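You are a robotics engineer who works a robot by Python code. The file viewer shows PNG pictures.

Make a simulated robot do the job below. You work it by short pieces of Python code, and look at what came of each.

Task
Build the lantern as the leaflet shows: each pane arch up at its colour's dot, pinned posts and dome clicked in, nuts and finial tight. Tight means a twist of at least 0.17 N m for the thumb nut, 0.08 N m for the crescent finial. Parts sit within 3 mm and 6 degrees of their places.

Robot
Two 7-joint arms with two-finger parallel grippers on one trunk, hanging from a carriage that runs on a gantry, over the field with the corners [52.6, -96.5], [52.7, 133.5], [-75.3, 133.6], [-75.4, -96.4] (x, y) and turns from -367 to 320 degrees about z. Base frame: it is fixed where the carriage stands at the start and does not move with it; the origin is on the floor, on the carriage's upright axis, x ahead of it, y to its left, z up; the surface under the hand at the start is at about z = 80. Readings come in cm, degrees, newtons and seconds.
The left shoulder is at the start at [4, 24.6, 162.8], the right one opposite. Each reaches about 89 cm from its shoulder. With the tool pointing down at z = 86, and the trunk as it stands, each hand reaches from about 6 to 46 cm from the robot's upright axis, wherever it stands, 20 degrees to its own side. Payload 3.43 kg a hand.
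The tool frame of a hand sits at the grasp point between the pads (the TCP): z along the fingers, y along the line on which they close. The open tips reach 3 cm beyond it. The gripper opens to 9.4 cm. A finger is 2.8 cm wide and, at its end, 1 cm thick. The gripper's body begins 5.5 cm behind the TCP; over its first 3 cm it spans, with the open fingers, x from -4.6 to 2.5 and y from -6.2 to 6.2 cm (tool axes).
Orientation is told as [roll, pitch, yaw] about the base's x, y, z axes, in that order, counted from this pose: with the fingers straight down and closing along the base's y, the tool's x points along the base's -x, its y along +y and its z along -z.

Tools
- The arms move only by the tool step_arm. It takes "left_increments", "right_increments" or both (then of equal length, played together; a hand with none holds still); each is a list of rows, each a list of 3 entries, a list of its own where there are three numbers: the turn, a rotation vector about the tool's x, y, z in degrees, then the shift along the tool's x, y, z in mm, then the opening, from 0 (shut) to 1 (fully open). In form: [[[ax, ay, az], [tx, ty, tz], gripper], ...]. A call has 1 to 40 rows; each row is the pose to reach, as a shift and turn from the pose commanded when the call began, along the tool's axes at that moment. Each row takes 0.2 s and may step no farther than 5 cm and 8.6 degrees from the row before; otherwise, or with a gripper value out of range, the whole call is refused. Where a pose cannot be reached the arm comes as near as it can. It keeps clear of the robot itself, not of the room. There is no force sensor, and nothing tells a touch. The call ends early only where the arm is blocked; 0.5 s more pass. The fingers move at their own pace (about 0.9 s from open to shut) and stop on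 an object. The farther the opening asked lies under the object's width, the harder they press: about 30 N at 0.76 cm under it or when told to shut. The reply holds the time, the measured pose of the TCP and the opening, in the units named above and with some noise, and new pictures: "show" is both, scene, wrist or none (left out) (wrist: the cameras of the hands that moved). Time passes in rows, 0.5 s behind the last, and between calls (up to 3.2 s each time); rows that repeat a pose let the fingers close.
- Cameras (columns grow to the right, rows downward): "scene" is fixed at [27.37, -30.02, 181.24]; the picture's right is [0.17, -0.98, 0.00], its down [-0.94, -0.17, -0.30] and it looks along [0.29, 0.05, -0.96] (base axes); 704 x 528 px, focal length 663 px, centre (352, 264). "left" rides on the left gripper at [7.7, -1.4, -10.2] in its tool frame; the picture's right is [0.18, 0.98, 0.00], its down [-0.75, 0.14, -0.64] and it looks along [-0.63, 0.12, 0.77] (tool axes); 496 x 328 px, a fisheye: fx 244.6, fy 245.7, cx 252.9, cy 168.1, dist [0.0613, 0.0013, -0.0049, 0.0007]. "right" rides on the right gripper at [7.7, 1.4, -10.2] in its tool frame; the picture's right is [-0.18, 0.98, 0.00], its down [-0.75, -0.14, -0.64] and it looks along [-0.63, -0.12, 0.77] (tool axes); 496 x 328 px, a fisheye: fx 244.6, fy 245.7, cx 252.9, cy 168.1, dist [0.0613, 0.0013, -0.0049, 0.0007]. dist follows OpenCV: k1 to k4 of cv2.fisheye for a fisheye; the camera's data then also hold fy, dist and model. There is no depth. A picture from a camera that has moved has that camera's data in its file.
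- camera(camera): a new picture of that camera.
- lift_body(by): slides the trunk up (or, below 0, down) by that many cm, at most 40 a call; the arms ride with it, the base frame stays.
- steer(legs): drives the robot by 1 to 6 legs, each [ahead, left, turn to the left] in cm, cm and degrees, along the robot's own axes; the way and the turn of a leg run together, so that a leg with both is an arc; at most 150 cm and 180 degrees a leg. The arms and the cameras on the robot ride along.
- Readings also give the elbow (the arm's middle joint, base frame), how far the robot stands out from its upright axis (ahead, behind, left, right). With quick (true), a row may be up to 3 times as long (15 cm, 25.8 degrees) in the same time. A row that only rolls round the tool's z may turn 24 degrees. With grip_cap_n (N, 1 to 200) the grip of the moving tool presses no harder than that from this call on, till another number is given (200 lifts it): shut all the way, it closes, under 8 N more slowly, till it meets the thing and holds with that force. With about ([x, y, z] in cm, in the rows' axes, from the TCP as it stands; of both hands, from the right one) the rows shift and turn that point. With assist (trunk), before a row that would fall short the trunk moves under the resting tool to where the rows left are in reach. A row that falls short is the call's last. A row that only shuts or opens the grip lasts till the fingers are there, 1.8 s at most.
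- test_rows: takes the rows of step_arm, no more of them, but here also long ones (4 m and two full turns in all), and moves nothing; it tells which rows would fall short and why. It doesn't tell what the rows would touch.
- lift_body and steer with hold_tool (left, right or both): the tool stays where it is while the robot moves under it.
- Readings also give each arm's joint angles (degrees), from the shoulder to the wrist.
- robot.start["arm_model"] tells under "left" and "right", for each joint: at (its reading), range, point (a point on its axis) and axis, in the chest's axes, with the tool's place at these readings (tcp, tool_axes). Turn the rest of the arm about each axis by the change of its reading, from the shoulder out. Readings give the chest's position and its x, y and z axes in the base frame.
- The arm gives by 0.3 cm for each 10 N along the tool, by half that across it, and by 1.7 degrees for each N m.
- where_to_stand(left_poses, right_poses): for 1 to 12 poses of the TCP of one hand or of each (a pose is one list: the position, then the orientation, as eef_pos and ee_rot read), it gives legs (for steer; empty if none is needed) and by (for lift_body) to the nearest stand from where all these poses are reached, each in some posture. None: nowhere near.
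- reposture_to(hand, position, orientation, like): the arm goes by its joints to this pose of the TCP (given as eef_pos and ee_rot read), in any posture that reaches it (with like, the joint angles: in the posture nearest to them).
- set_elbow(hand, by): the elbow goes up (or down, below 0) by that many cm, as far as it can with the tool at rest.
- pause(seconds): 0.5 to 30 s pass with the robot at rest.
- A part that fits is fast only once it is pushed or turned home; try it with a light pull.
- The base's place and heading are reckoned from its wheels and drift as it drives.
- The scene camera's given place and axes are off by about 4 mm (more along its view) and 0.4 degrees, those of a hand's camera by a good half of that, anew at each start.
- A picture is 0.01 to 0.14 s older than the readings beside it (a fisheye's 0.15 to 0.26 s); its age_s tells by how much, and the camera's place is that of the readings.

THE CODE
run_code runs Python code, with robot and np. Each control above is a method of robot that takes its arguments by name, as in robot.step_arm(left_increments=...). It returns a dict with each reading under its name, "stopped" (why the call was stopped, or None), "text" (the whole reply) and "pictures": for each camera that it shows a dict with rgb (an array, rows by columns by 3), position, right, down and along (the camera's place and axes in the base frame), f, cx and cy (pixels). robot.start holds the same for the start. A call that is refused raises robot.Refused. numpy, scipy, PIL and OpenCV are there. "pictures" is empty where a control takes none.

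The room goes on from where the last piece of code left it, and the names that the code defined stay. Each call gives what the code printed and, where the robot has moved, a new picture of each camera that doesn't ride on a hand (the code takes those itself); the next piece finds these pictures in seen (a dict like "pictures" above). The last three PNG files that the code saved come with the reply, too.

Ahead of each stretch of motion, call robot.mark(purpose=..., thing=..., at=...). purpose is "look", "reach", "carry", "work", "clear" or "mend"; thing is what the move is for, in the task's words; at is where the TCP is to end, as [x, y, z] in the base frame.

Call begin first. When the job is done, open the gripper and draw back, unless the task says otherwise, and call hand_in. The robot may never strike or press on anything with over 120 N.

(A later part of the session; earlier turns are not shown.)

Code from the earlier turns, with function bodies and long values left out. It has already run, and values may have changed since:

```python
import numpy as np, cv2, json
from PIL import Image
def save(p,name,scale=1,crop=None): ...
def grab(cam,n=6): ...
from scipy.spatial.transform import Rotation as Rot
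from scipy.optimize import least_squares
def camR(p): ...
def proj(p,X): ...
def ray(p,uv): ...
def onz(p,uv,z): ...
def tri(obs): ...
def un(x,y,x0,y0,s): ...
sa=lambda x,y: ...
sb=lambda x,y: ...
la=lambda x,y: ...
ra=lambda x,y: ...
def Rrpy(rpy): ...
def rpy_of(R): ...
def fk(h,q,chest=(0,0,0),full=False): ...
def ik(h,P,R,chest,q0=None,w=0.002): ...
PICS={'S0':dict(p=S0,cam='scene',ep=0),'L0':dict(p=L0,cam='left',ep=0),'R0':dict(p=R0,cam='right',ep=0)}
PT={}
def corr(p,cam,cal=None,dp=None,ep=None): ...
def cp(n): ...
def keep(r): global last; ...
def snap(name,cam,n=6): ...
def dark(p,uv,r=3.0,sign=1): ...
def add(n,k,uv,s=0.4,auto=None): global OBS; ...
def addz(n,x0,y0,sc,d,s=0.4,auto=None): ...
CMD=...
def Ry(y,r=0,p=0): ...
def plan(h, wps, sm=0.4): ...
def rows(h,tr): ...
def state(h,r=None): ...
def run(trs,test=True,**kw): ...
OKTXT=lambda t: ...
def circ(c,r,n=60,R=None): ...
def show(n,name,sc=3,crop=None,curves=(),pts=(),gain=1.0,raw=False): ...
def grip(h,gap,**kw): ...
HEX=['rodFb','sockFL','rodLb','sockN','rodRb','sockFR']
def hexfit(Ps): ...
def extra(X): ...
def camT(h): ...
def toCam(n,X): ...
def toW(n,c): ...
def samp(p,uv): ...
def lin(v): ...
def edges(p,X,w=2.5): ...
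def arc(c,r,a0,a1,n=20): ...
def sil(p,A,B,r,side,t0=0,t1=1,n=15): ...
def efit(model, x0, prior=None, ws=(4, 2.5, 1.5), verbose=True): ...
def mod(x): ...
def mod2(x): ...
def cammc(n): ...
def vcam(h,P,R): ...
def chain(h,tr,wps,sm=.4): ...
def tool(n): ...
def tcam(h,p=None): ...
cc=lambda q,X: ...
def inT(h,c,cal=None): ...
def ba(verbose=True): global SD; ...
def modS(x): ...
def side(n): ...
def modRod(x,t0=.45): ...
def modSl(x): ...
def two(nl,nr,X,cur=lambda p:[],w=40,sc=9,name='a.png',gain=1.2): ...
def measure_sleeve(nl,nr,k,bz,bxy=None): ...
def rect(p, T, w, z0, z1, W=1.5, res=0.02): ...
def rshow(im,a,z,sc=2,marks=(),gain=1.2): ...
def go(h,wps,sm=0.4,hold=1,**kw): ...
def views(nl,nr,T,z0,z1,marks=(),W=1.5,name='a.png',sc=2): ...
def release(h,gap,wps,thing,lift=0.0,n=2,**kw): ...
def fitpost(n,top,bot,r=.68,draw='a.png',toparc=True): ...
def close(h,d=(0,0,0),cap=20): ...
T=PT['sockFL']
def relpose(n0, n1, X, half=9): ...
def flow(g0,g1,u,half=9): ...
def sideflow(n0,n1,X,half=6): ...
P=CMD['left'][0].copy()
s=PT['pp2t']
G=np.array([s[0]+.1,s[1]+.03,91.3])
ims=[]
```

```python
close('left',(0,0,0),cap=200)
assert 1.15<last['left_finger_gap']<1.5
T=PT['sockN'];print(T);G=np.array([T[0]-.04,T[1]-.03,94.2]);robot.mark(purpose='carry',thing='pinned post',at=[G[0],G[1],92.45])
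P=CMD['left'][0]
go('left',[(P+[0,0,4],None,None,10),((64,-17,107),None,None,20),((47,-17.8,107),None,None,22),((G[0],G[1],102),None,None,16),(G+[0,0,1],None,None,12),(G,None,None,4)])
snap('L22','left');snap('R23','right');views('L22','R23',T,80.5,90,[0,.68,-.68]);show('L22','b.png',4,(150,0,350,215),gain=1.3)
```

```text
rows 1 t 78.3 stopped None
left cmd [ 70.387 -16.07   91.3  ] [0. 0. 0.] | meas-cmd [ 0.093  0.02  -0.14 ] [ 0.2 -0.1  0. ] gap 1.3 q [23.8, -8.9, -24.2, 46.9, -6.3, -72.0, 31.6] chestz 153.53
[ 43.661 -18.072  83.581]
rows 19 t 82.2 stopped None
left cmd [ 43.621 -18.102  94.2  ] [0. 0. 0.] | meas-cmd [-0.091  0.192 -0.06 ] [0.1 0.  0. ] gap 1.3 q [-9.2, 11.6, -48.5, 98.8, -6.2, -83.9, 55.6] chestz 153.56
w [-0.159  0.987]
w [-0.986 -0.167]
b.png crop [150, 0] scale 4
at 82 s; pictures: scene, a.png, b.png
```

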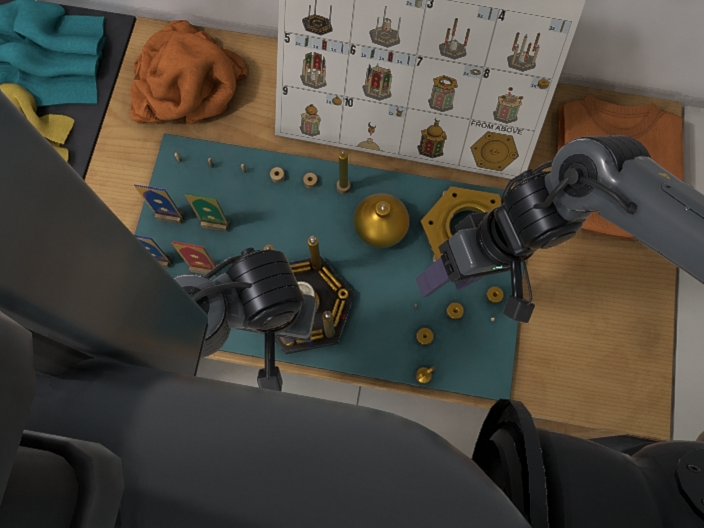

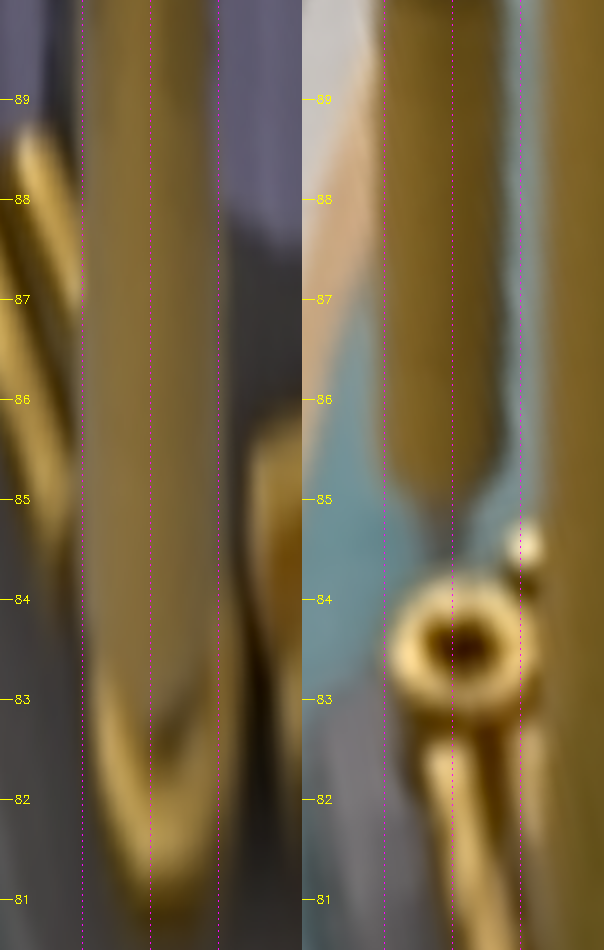

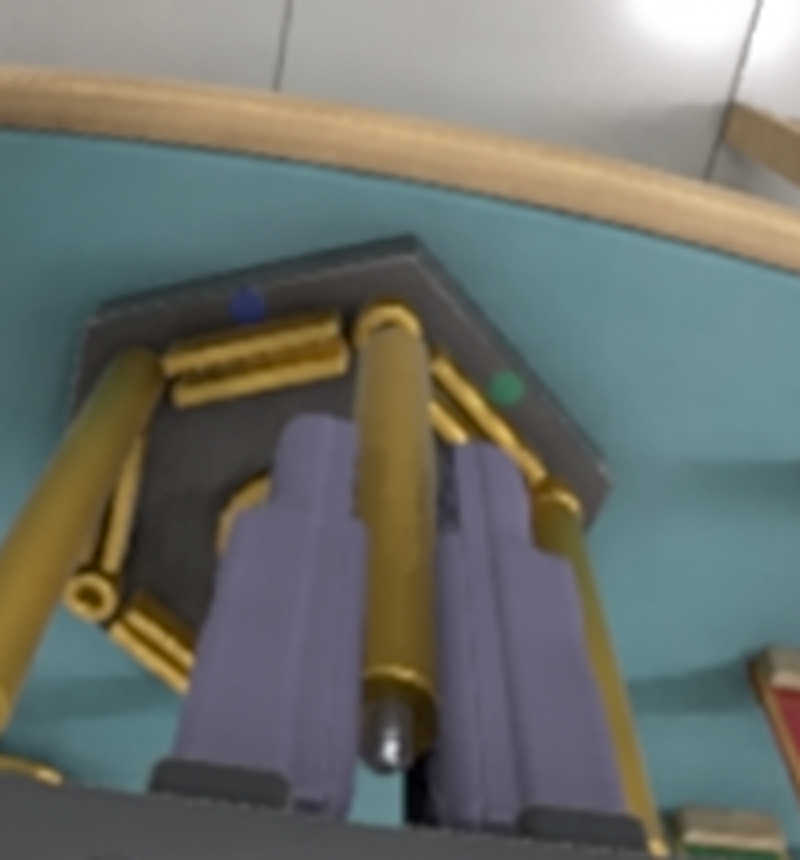

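```python
P=CMD['left'][0]+[.21,-.08,0]
robot.mark(purpose='work',thing='pinned post',at=[P[0],P[1],92.45])
go('left',[((P[0],P[1],93.9),None,None,1.2),((P[0],P[1],91.7),None,None,2.2)])
snap('L23','left');snap('R24','right');zs=last['left_eef_pos'][2];print(cammc('L23'))
def pulltest(n0,T,zseat):
    P=CMD['left'][0].copy();go('left',[((P[0],P[1],zseat+.22),None,None,2.5)])
    snap(n0+'p','right');print('side dz',sideflow(n0,n0+'p',[PT['rodFt'],[T[0]-.8,T[1]-1.7,89.5],[T[0]+.8,T[1]-1.7,89.5]]))
    ims=[]
    for n in(n0,n0+'p'):
        im,a,z,w=rect(side(n),T,None,80.5,90.5);ims.append(rshow(im,a,z,2,[]))
    Image.fromarray(np.hstack(ims)).save('a.png')
if zs<92.65: pulltest('R24',T,92.45)
else: views('L23','R24',T,80.5,90,[0,.68,-.68])
```

```text
rows 10 t 84.4 stopped None
left cmd [ 43.831 -18.182  91.7  ] [0. 0. 0.] | meas-cmd [-0.011  0.022  0.7  ] [ 0.2 -0.  -0.1] gap 1.3 q [-8.2, 10.8, -48.9, 95.1, -5.9, -81.5, 55.5] chestz 153.49
[  7.721  -1.298 -10.88 ]
rows 5 t 85.4 stopped None
left cmd [ 43.831 -18.182  92.67 ] [0. 0. 0.] | meas-cmd [-0.011  0.032 -0.26 ] [-0.1  0.2  0.2] gap 1.3 q [-8.3, 10.9, -48.7, 95.3, -5.9, -81.6, 55.4] chestz 153.46
side dz [0.021 0.027 0.042]
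at 85 s; pictures: scene, a.png
```

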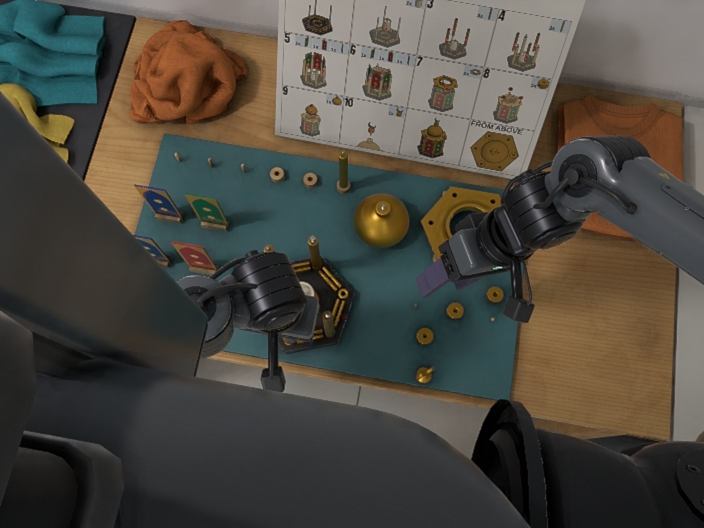

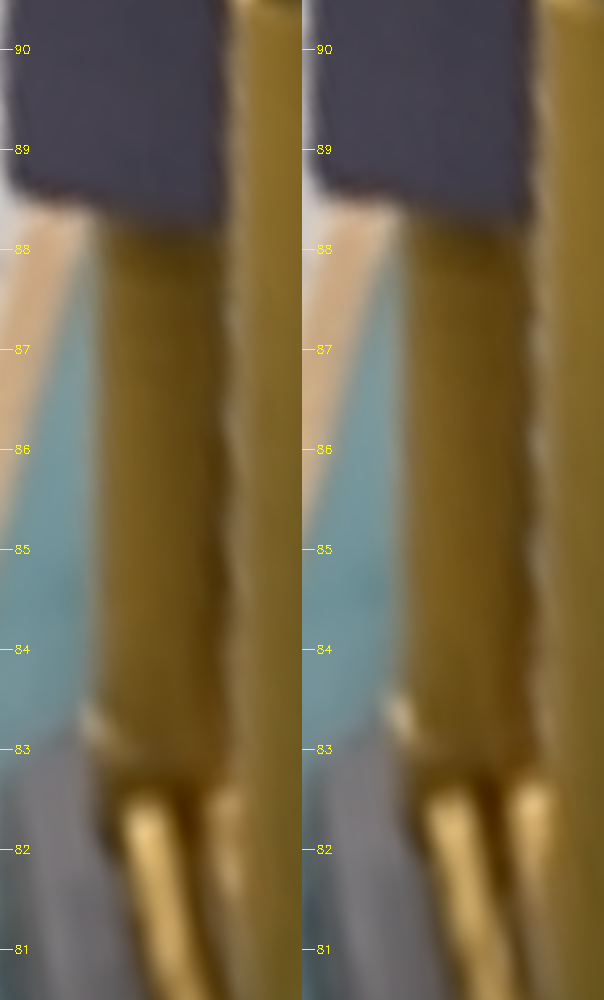

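```python
P=CMD['left'][0].copy()
release('left',2.6,[(P+[0,0,8],None,None,16)],'pinned post',lift=-.22)
s=PT['pp3t'];G=np.array([s[0]+.12,s[1]+.06,91.3]);robot.mark(purpose='reach',thing='pinned post',at=G.tolist())
go('left',[((G[0]-3,G[1],101),None,None,22),((G[0],G[1],99),None,None,16),(G,None,None,11)])
snap('L24','left');o=fitpost('L24',[s[0],s[1],93.2],82.1)
```

```text
rows 8 t 87.3 stopped None
left cmd [ 43.831 -18.182 100.67 ] [0. 0. 0.] | meas-cmd [-0.041  0.112 -0.13 ] [-0.1  0.1  0.1] gap 2.58 q [-10.7, 11.1, -47.1, 109.6, -6.0, -94.2, 53.9] chestz 153.46
rows 13 t 90.2 stopped None
left cmd [ 70.416 -21.503  91.3  ] [0. 0. 0.] | meas-cmd [ 0.044  0.243 -0.04 ] [-0.   0.1  0.1] gap 2.58 q [29.9, -13.4, -29.2, 35.8, -10.2, -67.8, 40.9] chestz 153.49
fit [ 70.299 -21.636  93.241   0.672] n 52 med px 0.12
top in tool [ 0.096 -0.209 -2.093] tool [ 70.394 -21.429  91.147]
a.png crop [180, 50] scale 6
at 90 s; pictures: scene, a.png
```

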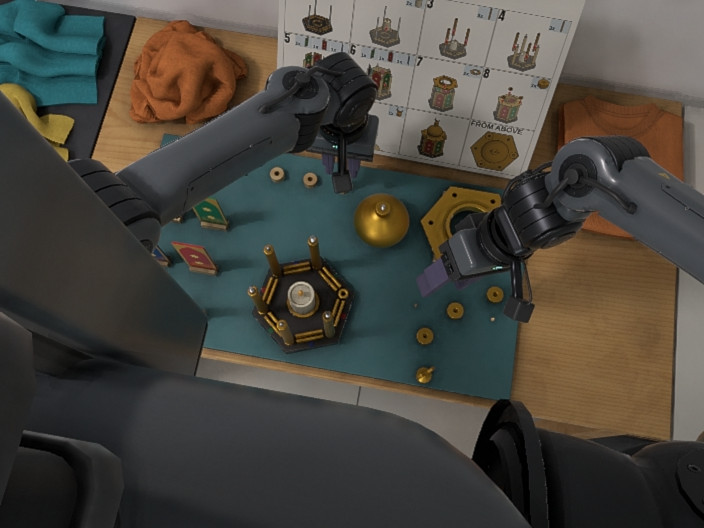

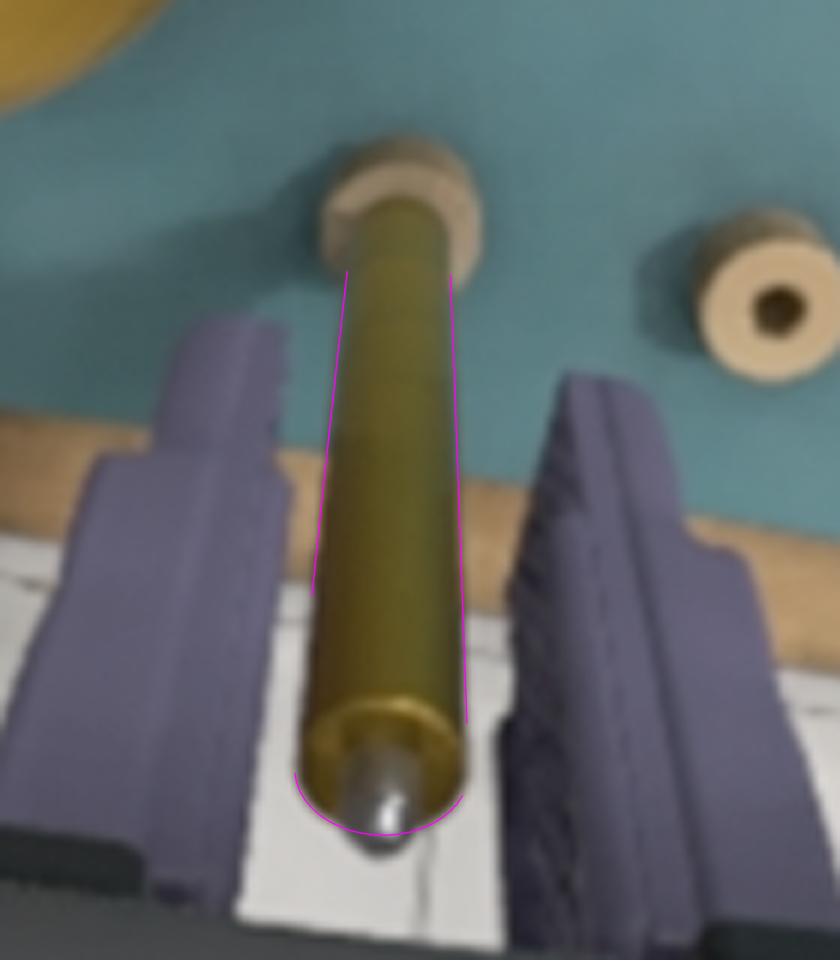

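```python
close('left',(-.12,-.21,0),cap=200)
assert 1.15<last['left_finger_gap']<1.5
T=PT['sockFR'];print(T);G=np.array([T[0]+.03,T[1]-.05,94.2]);robot.mark(purpose='carry',thing='pinned post',at=[G[0],G[1],92.45])
P=CMD['left'][0]
go('left',[(P+[0,0,4],None,None,10),((66,-22.5,101.5),None,None,18),((55,-24.8,101.5),None,None,20),((G[0],G[1],99),None,None,14),(G+[0,0,1],None,None,12),(G,None,None,4)])
snap('L25','left');snap('R25','right');views('L25','R25',T,80.5,90,[0,.68,-.68]);show('L25','b.png',4,(150,0,350,215),gain=1.3)
```

```text
rows 2 t 91.0 stopped None
left cmd [ 70.296 -21.713  91.3  ] [0. 0. 0.] | meas-cmd [0.114 0.133 0.04 ] [-0.   0.1  0.1] gap 1.3 q [30.0, -13.6, -29.4, 35.5, -10.0, -67.7, 41.0] chestz 153.49
[ 52.049 -24.761  83.583]
rows 15 t 95.3 stopped None
left cmd [ 52.079 -24.811  94.2  ] [0. 0. 0.] | meas-cmd [ 0.261 -0.119 -0.04 ] [-0.   0.1  0.1] gap 1.3 q [39.4, 2.0, -84.0, 69.4, -69.8, -47.5, 145.5] chestz 153.44
w [-0.186  0.982]
w [-0.983  0.181]
b.png crop [150, 0] scale 4
at 95 s; pictures: scene, a.png, b.png
```

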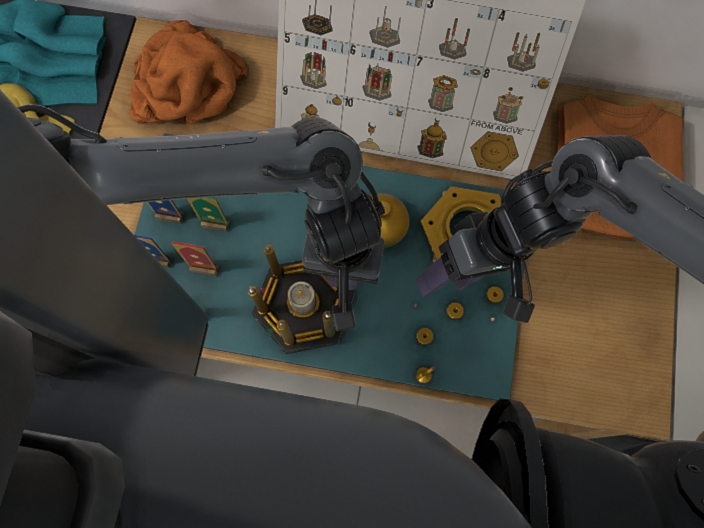

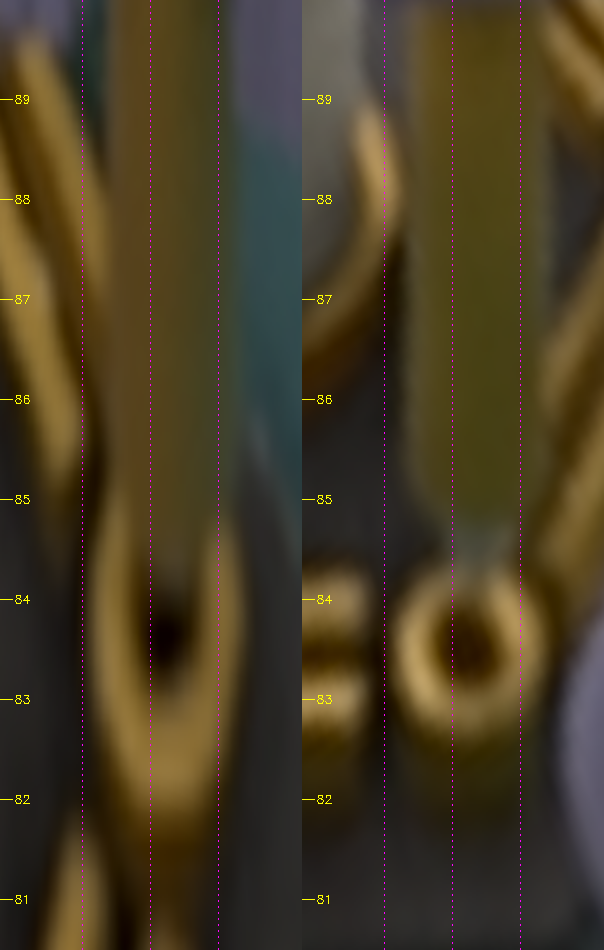

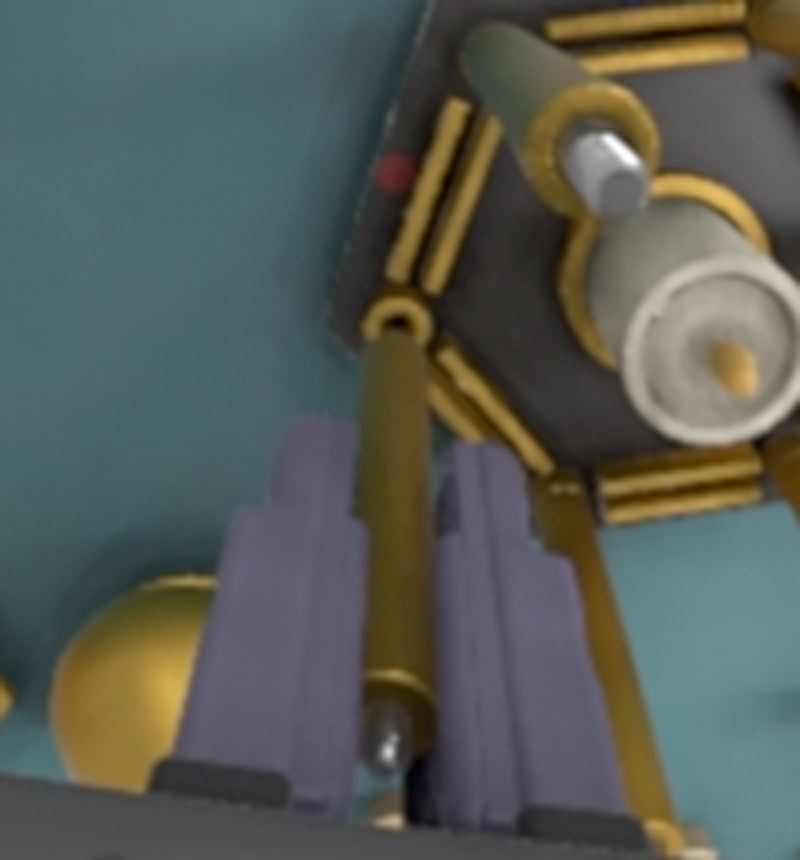

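```python
P=CMD['left'][0]+[-.1,.03,0]
robot.mark(purpose='work',thing='pinned post',at=[P[0],P[1],92.45])
go('left',[((P[0],P[1],93.9),None,None,1.2),((P[0],P[1],91.7),None,None,2.2)])
snap('L26','left');snap('R26','right');zs=last['left_eef_pos'][2];print(cammc('L26'))
if zs<92.65: pulltest('R26',T,92.45)
else: views('L26','R26',T,80.5,90,[0,.68,-.68])
```

```text
rows 10 t 97.4 stopped None
left cmd [ 51.979 -24.781  91.7  ] [0. 0. 0.] | meas-cmd [ 0.171 -0.079  0.85 ] [ 0.1 -0.  -0.2] gap 1.3 q [38.5, 1.5, -85.2, 66.6, -65.8, -47.0, 141.9] chestz 153.46
[  7.569  -1.479 -11.02 ]
rows 5 t 98.5 stopped None
left cmd [ 51.979 -24.781  92.67 ] [0. 0. 0.] | meas-cmd [ 0.151 -0.049 -0.12 ] [-0.  -0.1 -0.1] gap 1.3 q [38.4, 1.8, -85.1, 67.2, -65.8, -47.2, 142.1] chestz 153.41
side dz [0.061 0.048 0.044]
at 99 s; pictures: scene, a.png
```

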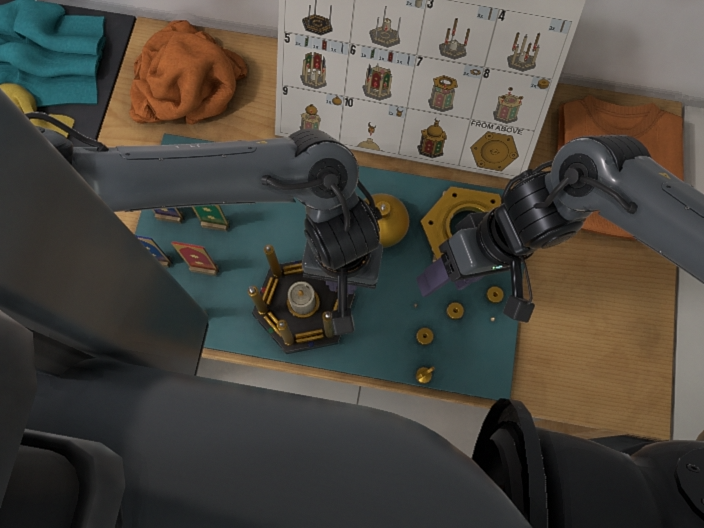

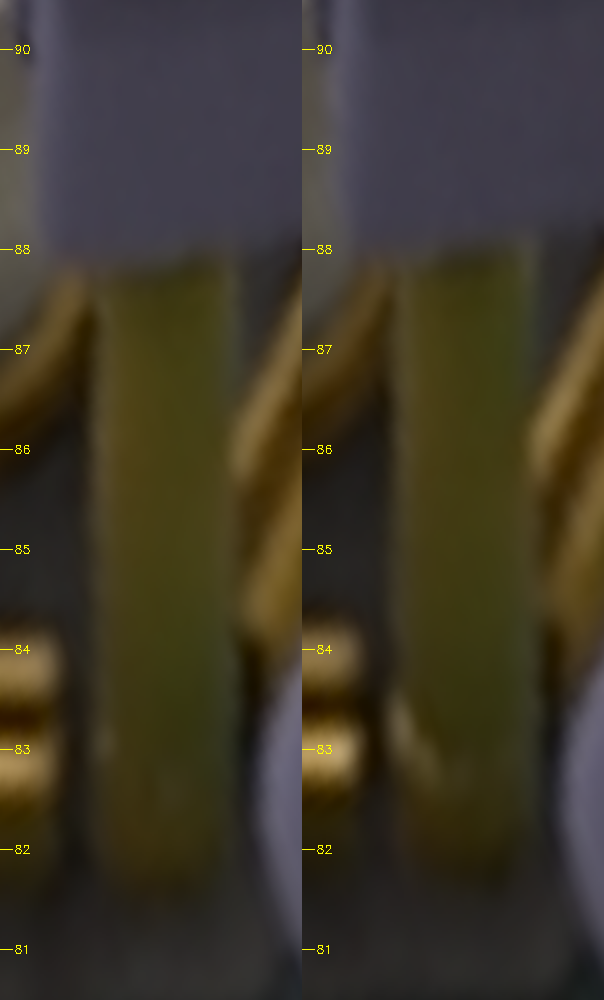

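```python
P=CMD['left'][0].copy();go('left',[((P[0],P[1],92.82),None,None,2.5)],sm=.2)
snap('R27','right');snap('L27','left')
print('side dz',sideflow('R26','R27',[PT['rodFt'],PT['rodRt'],PT['dotRR'],PT['nutC'],[T[0]-.8,T[1]-1.7,89.5],[T[0]+.8,T[1]-1.7,89.5]]))
ims=[]
for n in('R26','R26p','R27'):
    im,a,z,w=rect(side(n),T,None,80.5,90.5);ims.append(rshow(im,a,z,2,[],gain=1.6))
Image.fromarray(np.hstack(ims)).save('a.png')
```

```text
rows 3 t 99.2 stopped None
left cmd [ 51.979 -24.781  92.82 ] [0. 0. 0.] | meas-cmd [-0.089 -0.029 -0.27 ] [-0.1 -0.1 -0.2] gap 1.3 q [38.3, 1.9, -85.1, 67.4, -65.8, -47.3, 142.2] chestz 153.42
side dz [0.07  0.026 0.085 0.488 0.064 0.058]
at 99 s; pictures: scene, a.png
```

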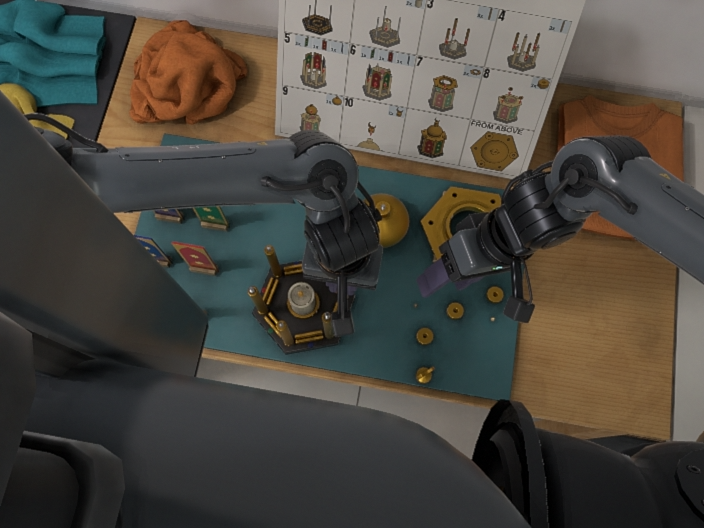

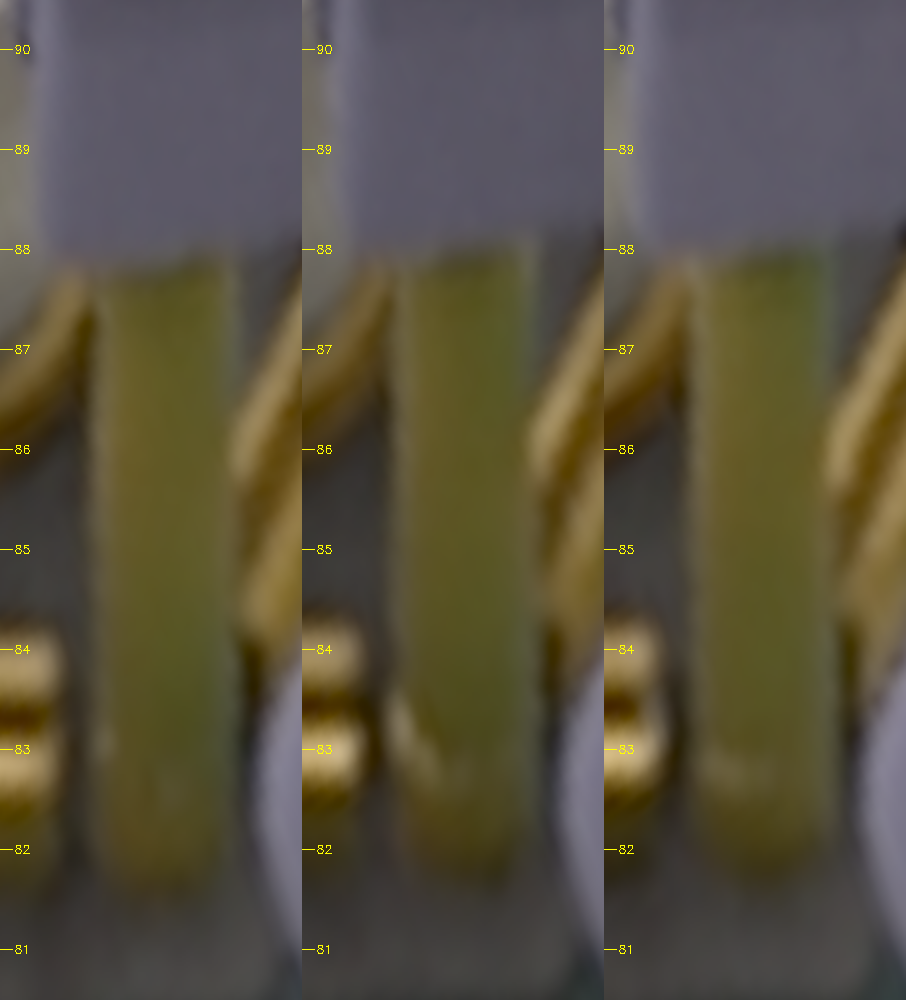

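```python
P=CMD['left'][0].copy()
release('left',2.6,[(P+[0,0,8.2],None,None,16)],'pinned post',lift=-.27)
snap('R28','right')
PANE={k:(PT[k+'a']+PT[k+'b'])/2 for k in('g1','r1','r2','b2','g3','b3')}
for k in PANE: print(k,PANE[k],PT[k+'a']-PT[k+'b'])
s=PANE['g1'];robot.mark(purpose='reach',thing='green pane',at=[s[0],s[1],92.2])
go('left',[((46.5,-7,101),-75,2.2,15),((s[0],s[1],97.5),-90,2.2,10)])
snap('L28','left')
def panebox(c,yaw,w=4.55,h=11.6,t=0):
    d=np.array([-np.cos(np.radians(yaw)),-np.sin(np.radians(yaw)),0]);c=np.asarray(c,float);n=np.array([-np.sin(np.radians(yaw)),np.cos(np.radians(yaw)),0])
    K=[c+d*w/2,c-d*w/2,c-d*w/2-[0,0,h],c+d*w/2-[0,0,h],c+d*w/2]
    return np.vstack([np.linspace(K[i],K[i+1],10) for i in range(4)])+n*t
show('L28','a.png',2.8,None,[panebox(PANE[k],-90) for k in PANE],gain=1.2)
ims=[]
for k in('sockN','rodRt','rodLt','sockFR','rodFt'):
    im,a,z,w=rect(side('R28'),PT[k],None,92,97,1.2);ims.append(rshow(im,a,z,2,[]))
Image.fromarray(np.hstack(ims)).save('b.png')
```

```text
rows 8 t 101.2 stopped None
left cmd [ 51.979 -24.781 101.02 ] [0. 0. 0.] | meas-cmd [-0.089  0.291 -0.11 ] [-0.  -0.1 -0.1] gap 2.6 q [46.3, 3.2, -85.6, 81.5, -83.2, -43.3, 163.7] chestz 153.53
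g1 [45.38  -2.476 92.704] [-0.006  4.536 -0.036]
r1 [45.392  5.001 92.742] [-0.042  4.562  0.005]
r2 [52.942 -2.554 92.649] [-0.15   4.569  0.149]
b2 [52.897  4.961 92.646] [-0.188  4.436  0.212]
g3 [60.364 -2.53  92.664] [-0.033  4.444  0.036]
b3 [60.368  4.96  92.701] [-0.06   4.538  0.031]
rows 16 t 104.5 stopped None
left cmd [45.38  -2.476 97.5  ] [  0.   0. -90.] | meas-cmd [-0.01  -0.034  0.14 ] [ 0.1  0.  -0. ] gap 2.17 q [63.6, 35.4, -121.9, 112.2, -51.2, -36.7, 70.0] chestz 153.39
a.png crop [0, 0] scale 2.8
at 105 s; pictures: scene, a.png, b.png
```

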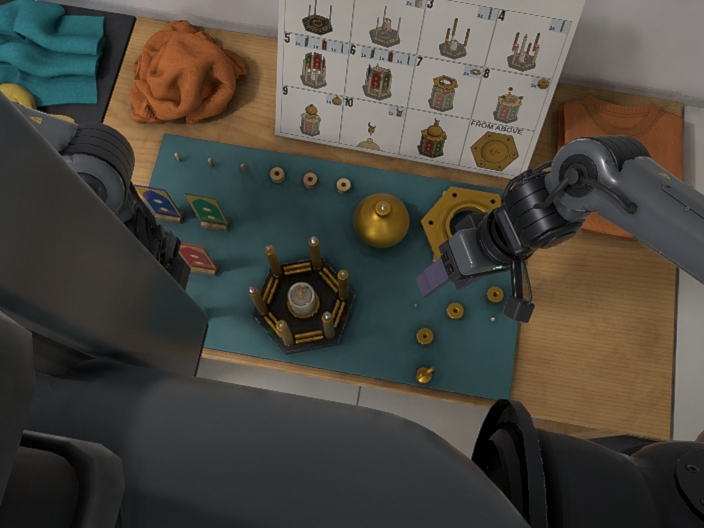

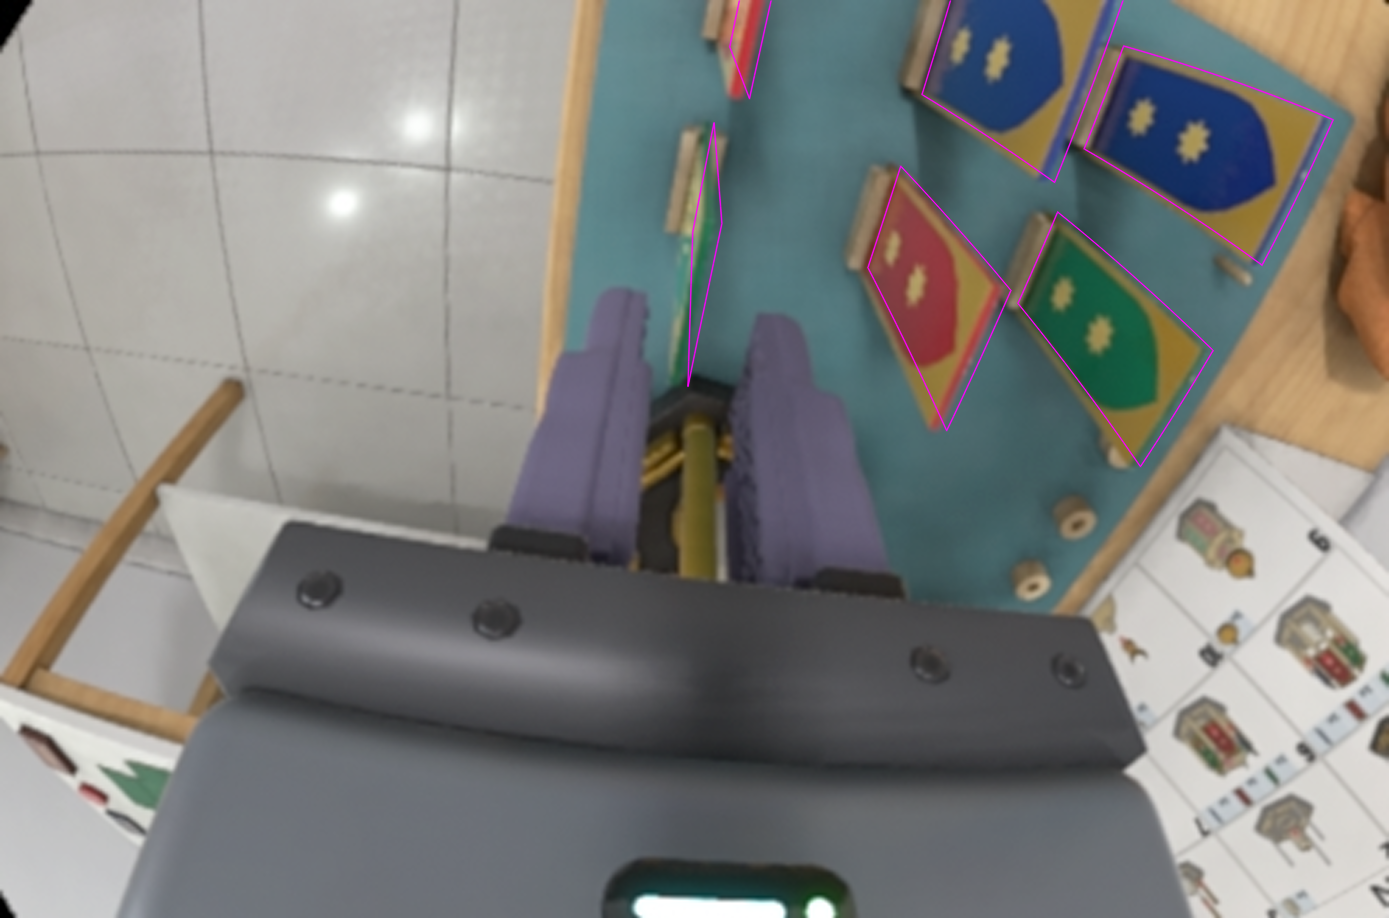

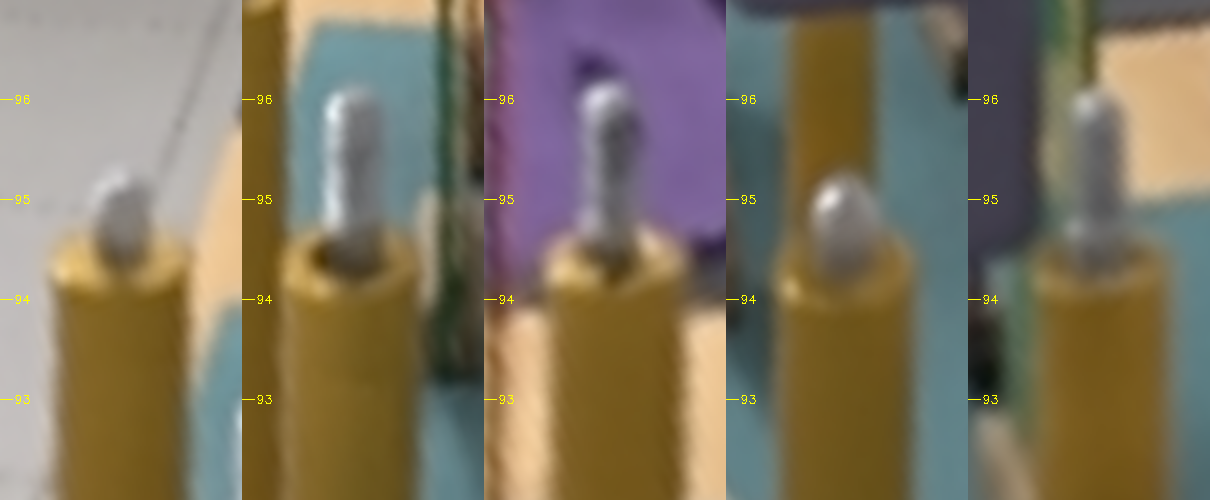

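```python
show('L28','a.png',6,(220,0,496,220),gain=1.2)
```

```text
a.png crop [220, 0] scale 6
at 105 s; pictures: a.png
```

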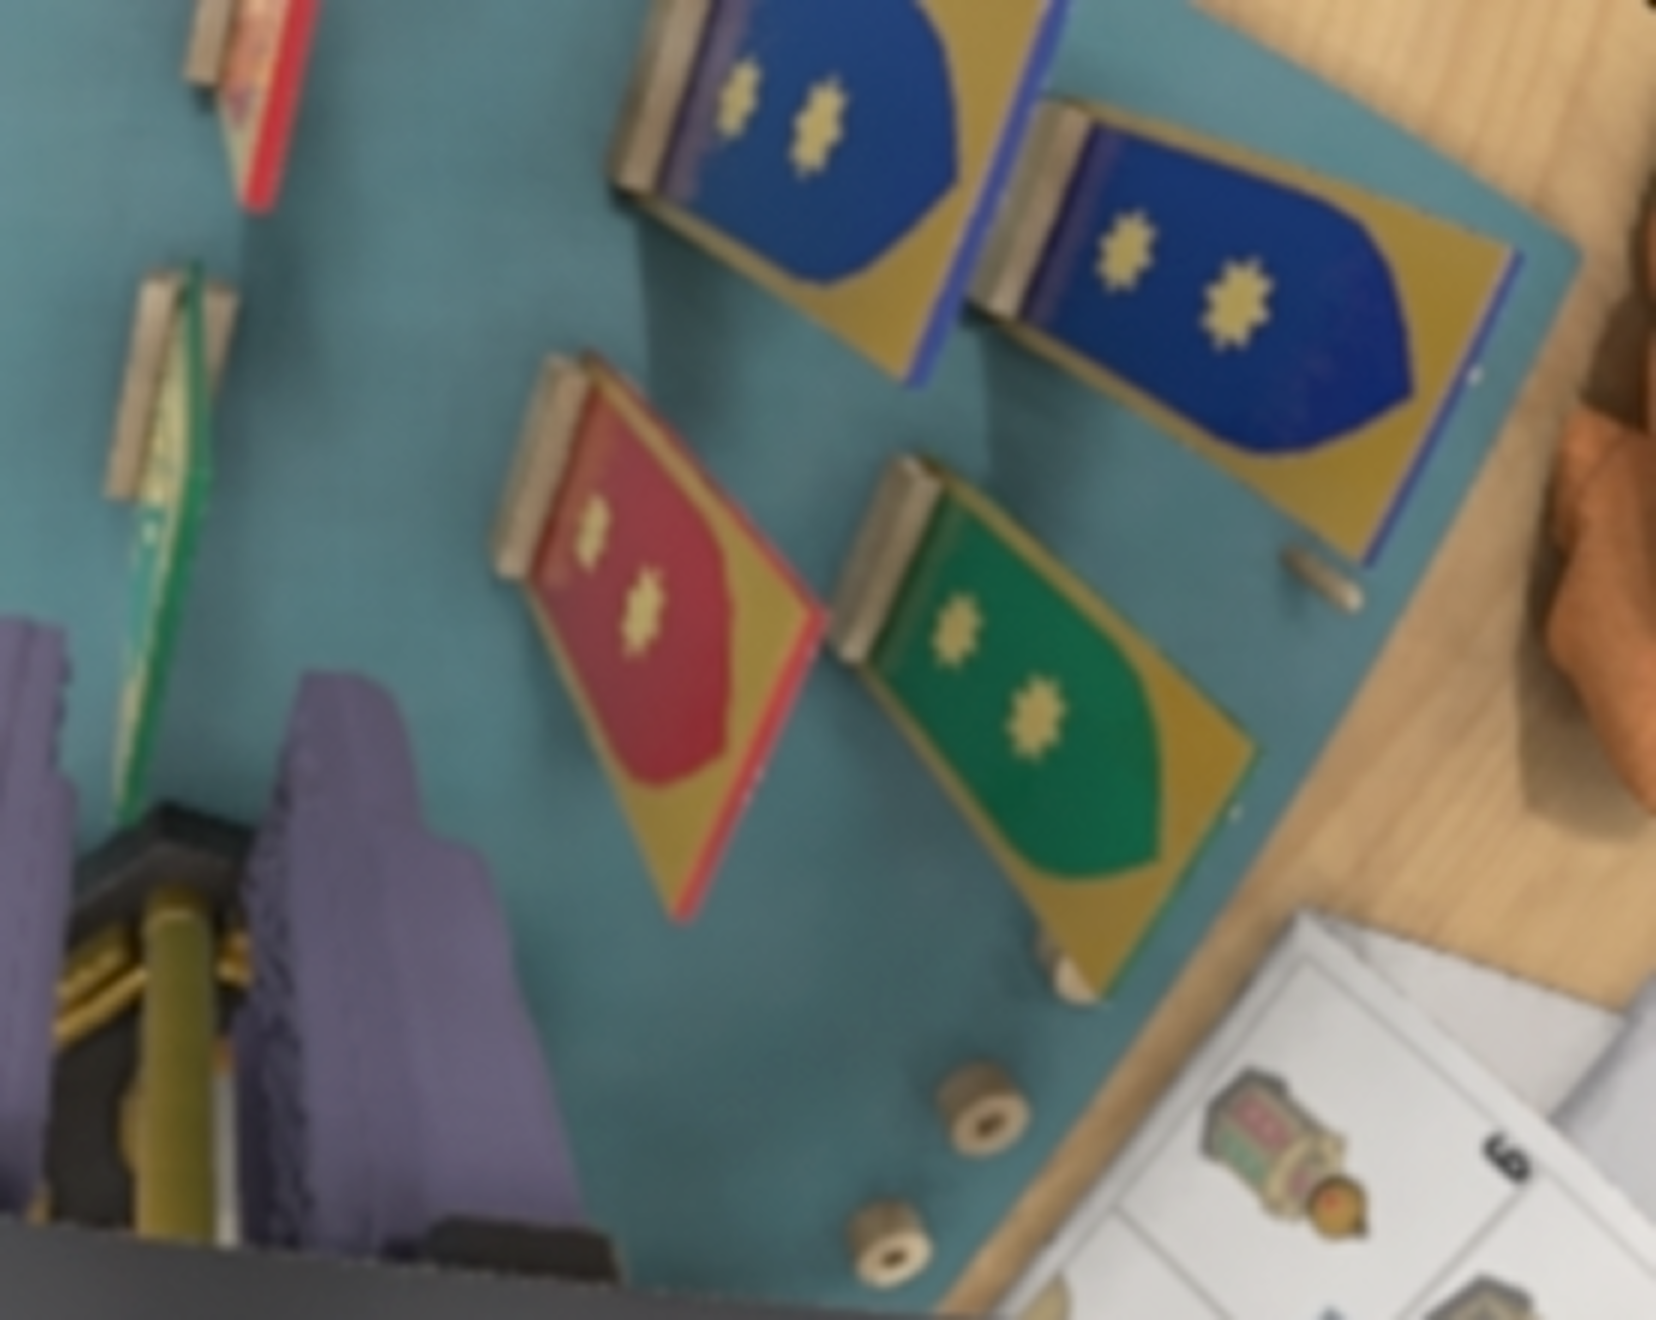

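```python
addz('L28',220,0,6,dict(g1a=(199,475),g1b=(127,822),r1b=(257,210),r2a=(818,616),r2b=(682,921),b2b=(914,386),g3a=(1258,748),g3b=(1102,998),b3a=(1519,253),b3b=(1368,566)),0.5)
addz('L28',220,0,6,dict(matFL=(1583,255),lfL=(1304,906)),0.7)
_extra0=extra
def extra(X):
    r=[_extra0(X)];ks=('g1','r1','r2','b2','g3','b3');z=np.array([X[k+e][2] for k in ks for e in 'ab']);w=np.array([np.linalg.norm(X[k+'a']-X[k+'b']) for k in ks])
    return np.r_[r[0],(z-z.mean())/.02,(w-w.mean())/.02]
ba()
PANE={k:(PT[k+'a']+PT[k+'b'])/2 for k in('g1','r1','r2','b2','g3','b3')}
for k in PANE: print(k,PANE[k],PT[k+'a']-PT[k+'b'])
P,R=tool('L28');print('tool',P,rpy_of(R),'pane in tool',R.T@(PANE['g1']-P),R.T@(PT['g1a']-P),R.T@(PT['g1b']-P))
C,a,e=hexfit([PT[k] for k in HEX]);print(C,abs(a),np.degrees(np.angle(a)),tcam('left')['position'])
show('L28','a.png',4,(180,0,496,220),[panebox(PANE[k],-90) for k in PANE],gain=1.2)
```

```text
scene [-0.06   0.323  0.204 -0.173  0.379 -0.106] sd [0.219 0.228 0.149 0.133 0.122 0.092]
left [ 0.215  0.021 -0.257 -0.176  0.419  0.26 ] sd [0.033 0.103 0.104 0.092 0.083 0.073]
right [ 0.039 -0.042 -0.147 -0.112 -0.003  0.038] sd [0.034 0.113 0.098 0.076 0.08  0.069]
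L3 rms 0.41 [-0.05   0.045  0.033  0.016  0.001 -0.006] []
L6 rms 0.36 [ 0.033  0.049  0.036 -0.024 -0.073  0.054] []
L28 rms 0.25 [ 0.077 -0.035  0.033 -0.046 -0.021  0.054] []
g1 [45.191 -2.416 92.587] [ 0.014  4.547 -0.003]
r1 [45.213  5.062 92.592] [-0.042  4.552  0.001]
r2 [52.734 -2.493 92.587] [-0.064  4.558  0.005]
b2 [52.69   5.027 92.586] [-0.084  4.54   0.004]
g3 [60.176 -2.484 92.587] [ 0.001  4.541 -0.007]
b3 [60.218  5.021 92.594] [-0.055  4.548  0.005]
tool [45.31  -2.708 97.523] [  0.007   0.001 -89.766] pane in tool [ 0.293 -0.118  4.935] [ 2.566 -0.101  4.937] [-1.981 -0.134  4.934]
[ 49.62  -18.965  83.464] 6.20194067687039 -8.526097118961012 [  7.886  -1.237 -10.411]
a.png crop [180, 0] scale 4
at 105 s; pictures: a.png
```

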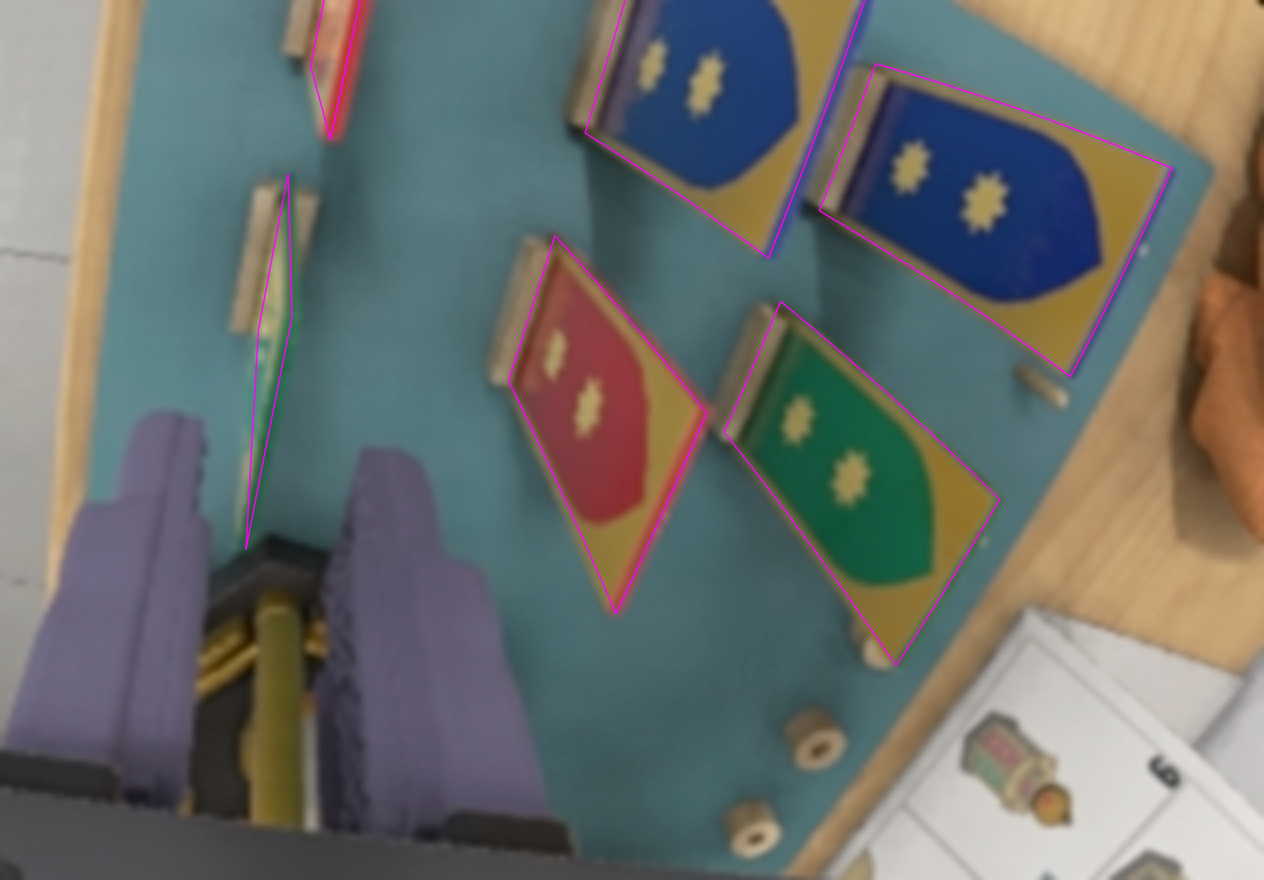

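```python
P=CMD['left'][0]+[-.13,.27,0]
go('left',[((P[0],P[1],96),None,None,8),((P[0],P[1],92.0),None,1.8,9)])
snap('L29','left')
def tbox(x0,y0,ztop,w=4.55,h=11.7,pitch=0):
    K=np.array([[w/2,0,0],[-w/2,0,0],[-w/2,0,h],[w/2,0,h],[w/2,0,0]]);K=np.vstack([np.linspace(K[i],K[i+1],10) for i in range(4)])
    return K@Rot.from_euler('y',pitch,degrees=True).as_matrix().T+[x0,y0,ztop]
show(tcam('left',PICS['L29']['p']),'a.png',7,(190,20,320,215),[tbox(0,0,-.6)],gain=1.3)
```

```text
rows 7 t 106.0 stopped None
left cmd [45.25  -2.206 92.   ] [  0.   0. -90.] | meas-cmd [0.12  0.006 0.02 ] [0.1 0.  0.2] gap 1.78 q [57.9, 33.1, -123.2, 102.2, -42.9, -35.8, 61.8] chestz 153.39
a.png crop [190, 20] scale 7
at 106 s; pictures: scene, a.png
```

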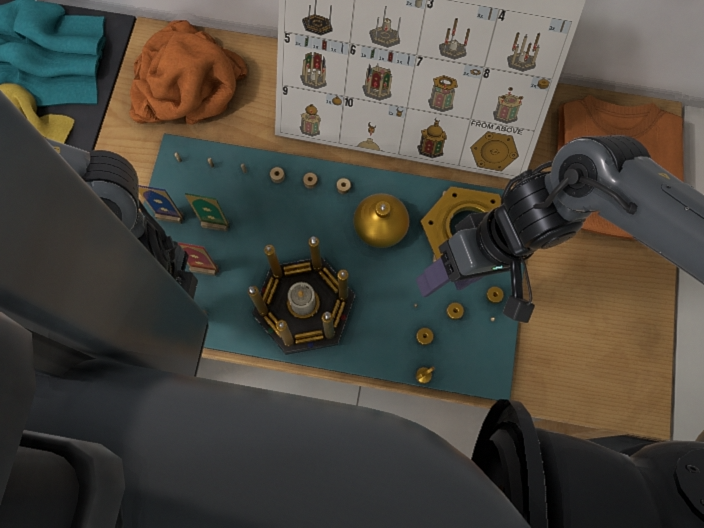

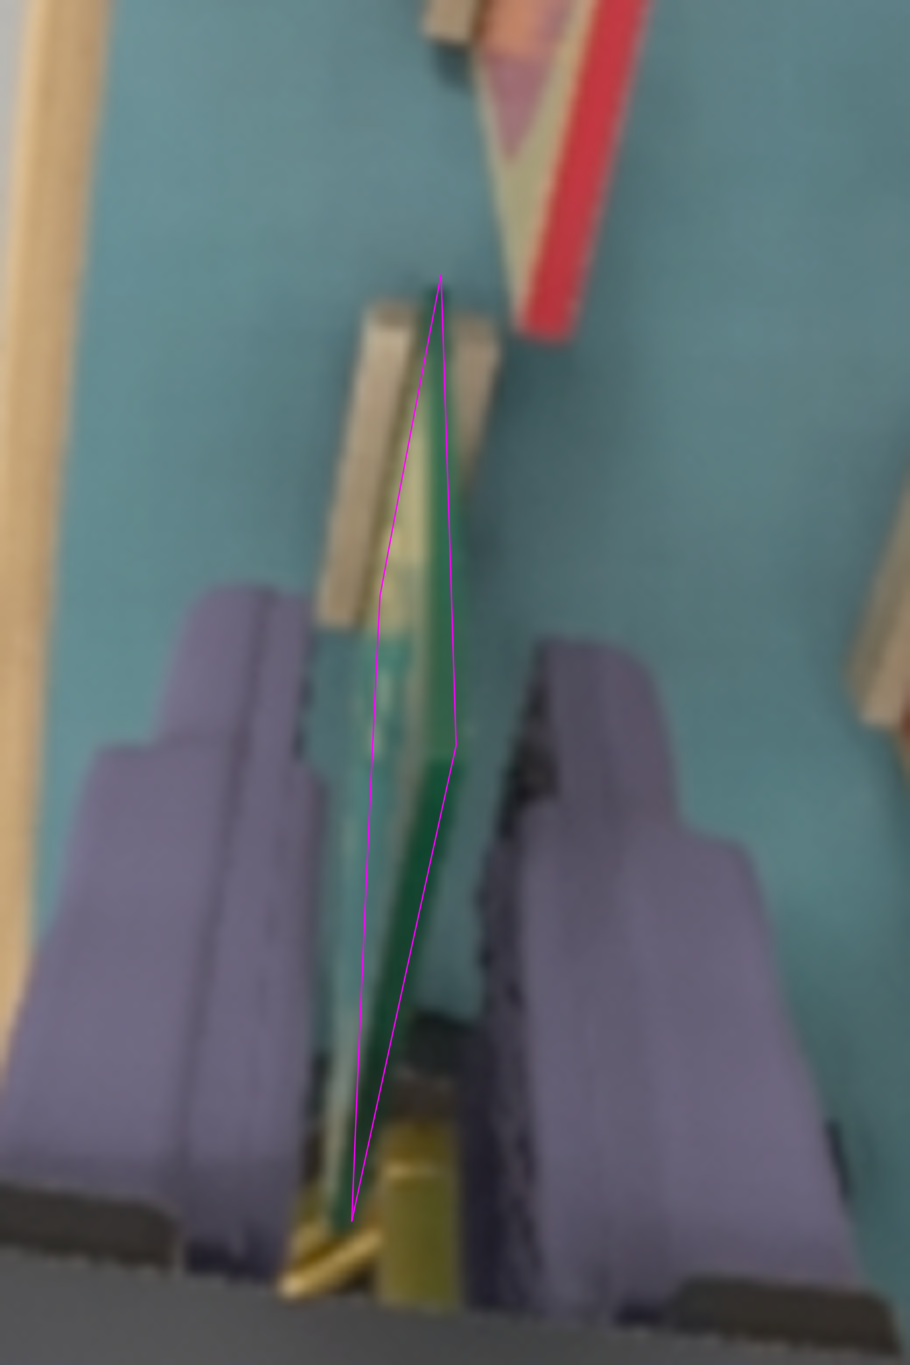

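```python
close('left',(-.06,-.1,0),cap=20)
assert 0.05<last['left_finger_gap']<.5
snap('L30','left')
def slot(ang):
    C,a,e=hexfit([PT[k] for k in HEX]);th=np.angle(a)+np.radians(round((ang+8.5)/30)*30);r=abs(a)*np.cos(np.pi/6)
    return np.array([C[0]+r*np.cos(th),C[1]+r*np.sin(th),C[2]]),np.degrees(th)
S,th=slot(141.5);yaw=th-270;print(S,yaw)
G=np.array([S[0]+.1,S[1]+.1,106.5]);robot.mark(purpose='carry',thing='green pane',at=[G[0],G[1],93.8])
P=CMD['left'][0]
go('left',[(P+[0,0,3.5],None,None,9),((P[0],P[1]-2.5,107),-98,None,20),(G+[0,1,2.2],yaw+2,None,16),(G+[0,0,1.3],yaw,None,8),(G,None,None,4)])
snap('L31','left');snap('R29','right')
show('L31','a.png',7,(190,0,320,195),gain=1.3);show(side('R29'),'b.png',7,(340,10,496,150),gain=1.2)
```

```text
rows 2 t 107.3 stopped None
left cmd [45.19  -2.306 92.   ] [  0.   0. -90.] | meas-cmd [-0.07   0.056 -0.02 ] [0.  0.  0.2] gap 0.66 q [58.2, 32.3, -124.2, 102.0, -42.2, -35.7, 62.3] chestz 153.56
Traceback (most recent call last):
  File "code56", line 3, in <module>
    assert 0.05<last['left_finger_gap']<.5
           ^^^^^^^^^^^^^^^^^^^^^^^^^^^^^^^
AssertionError
at 107 s; pictures: scene
```

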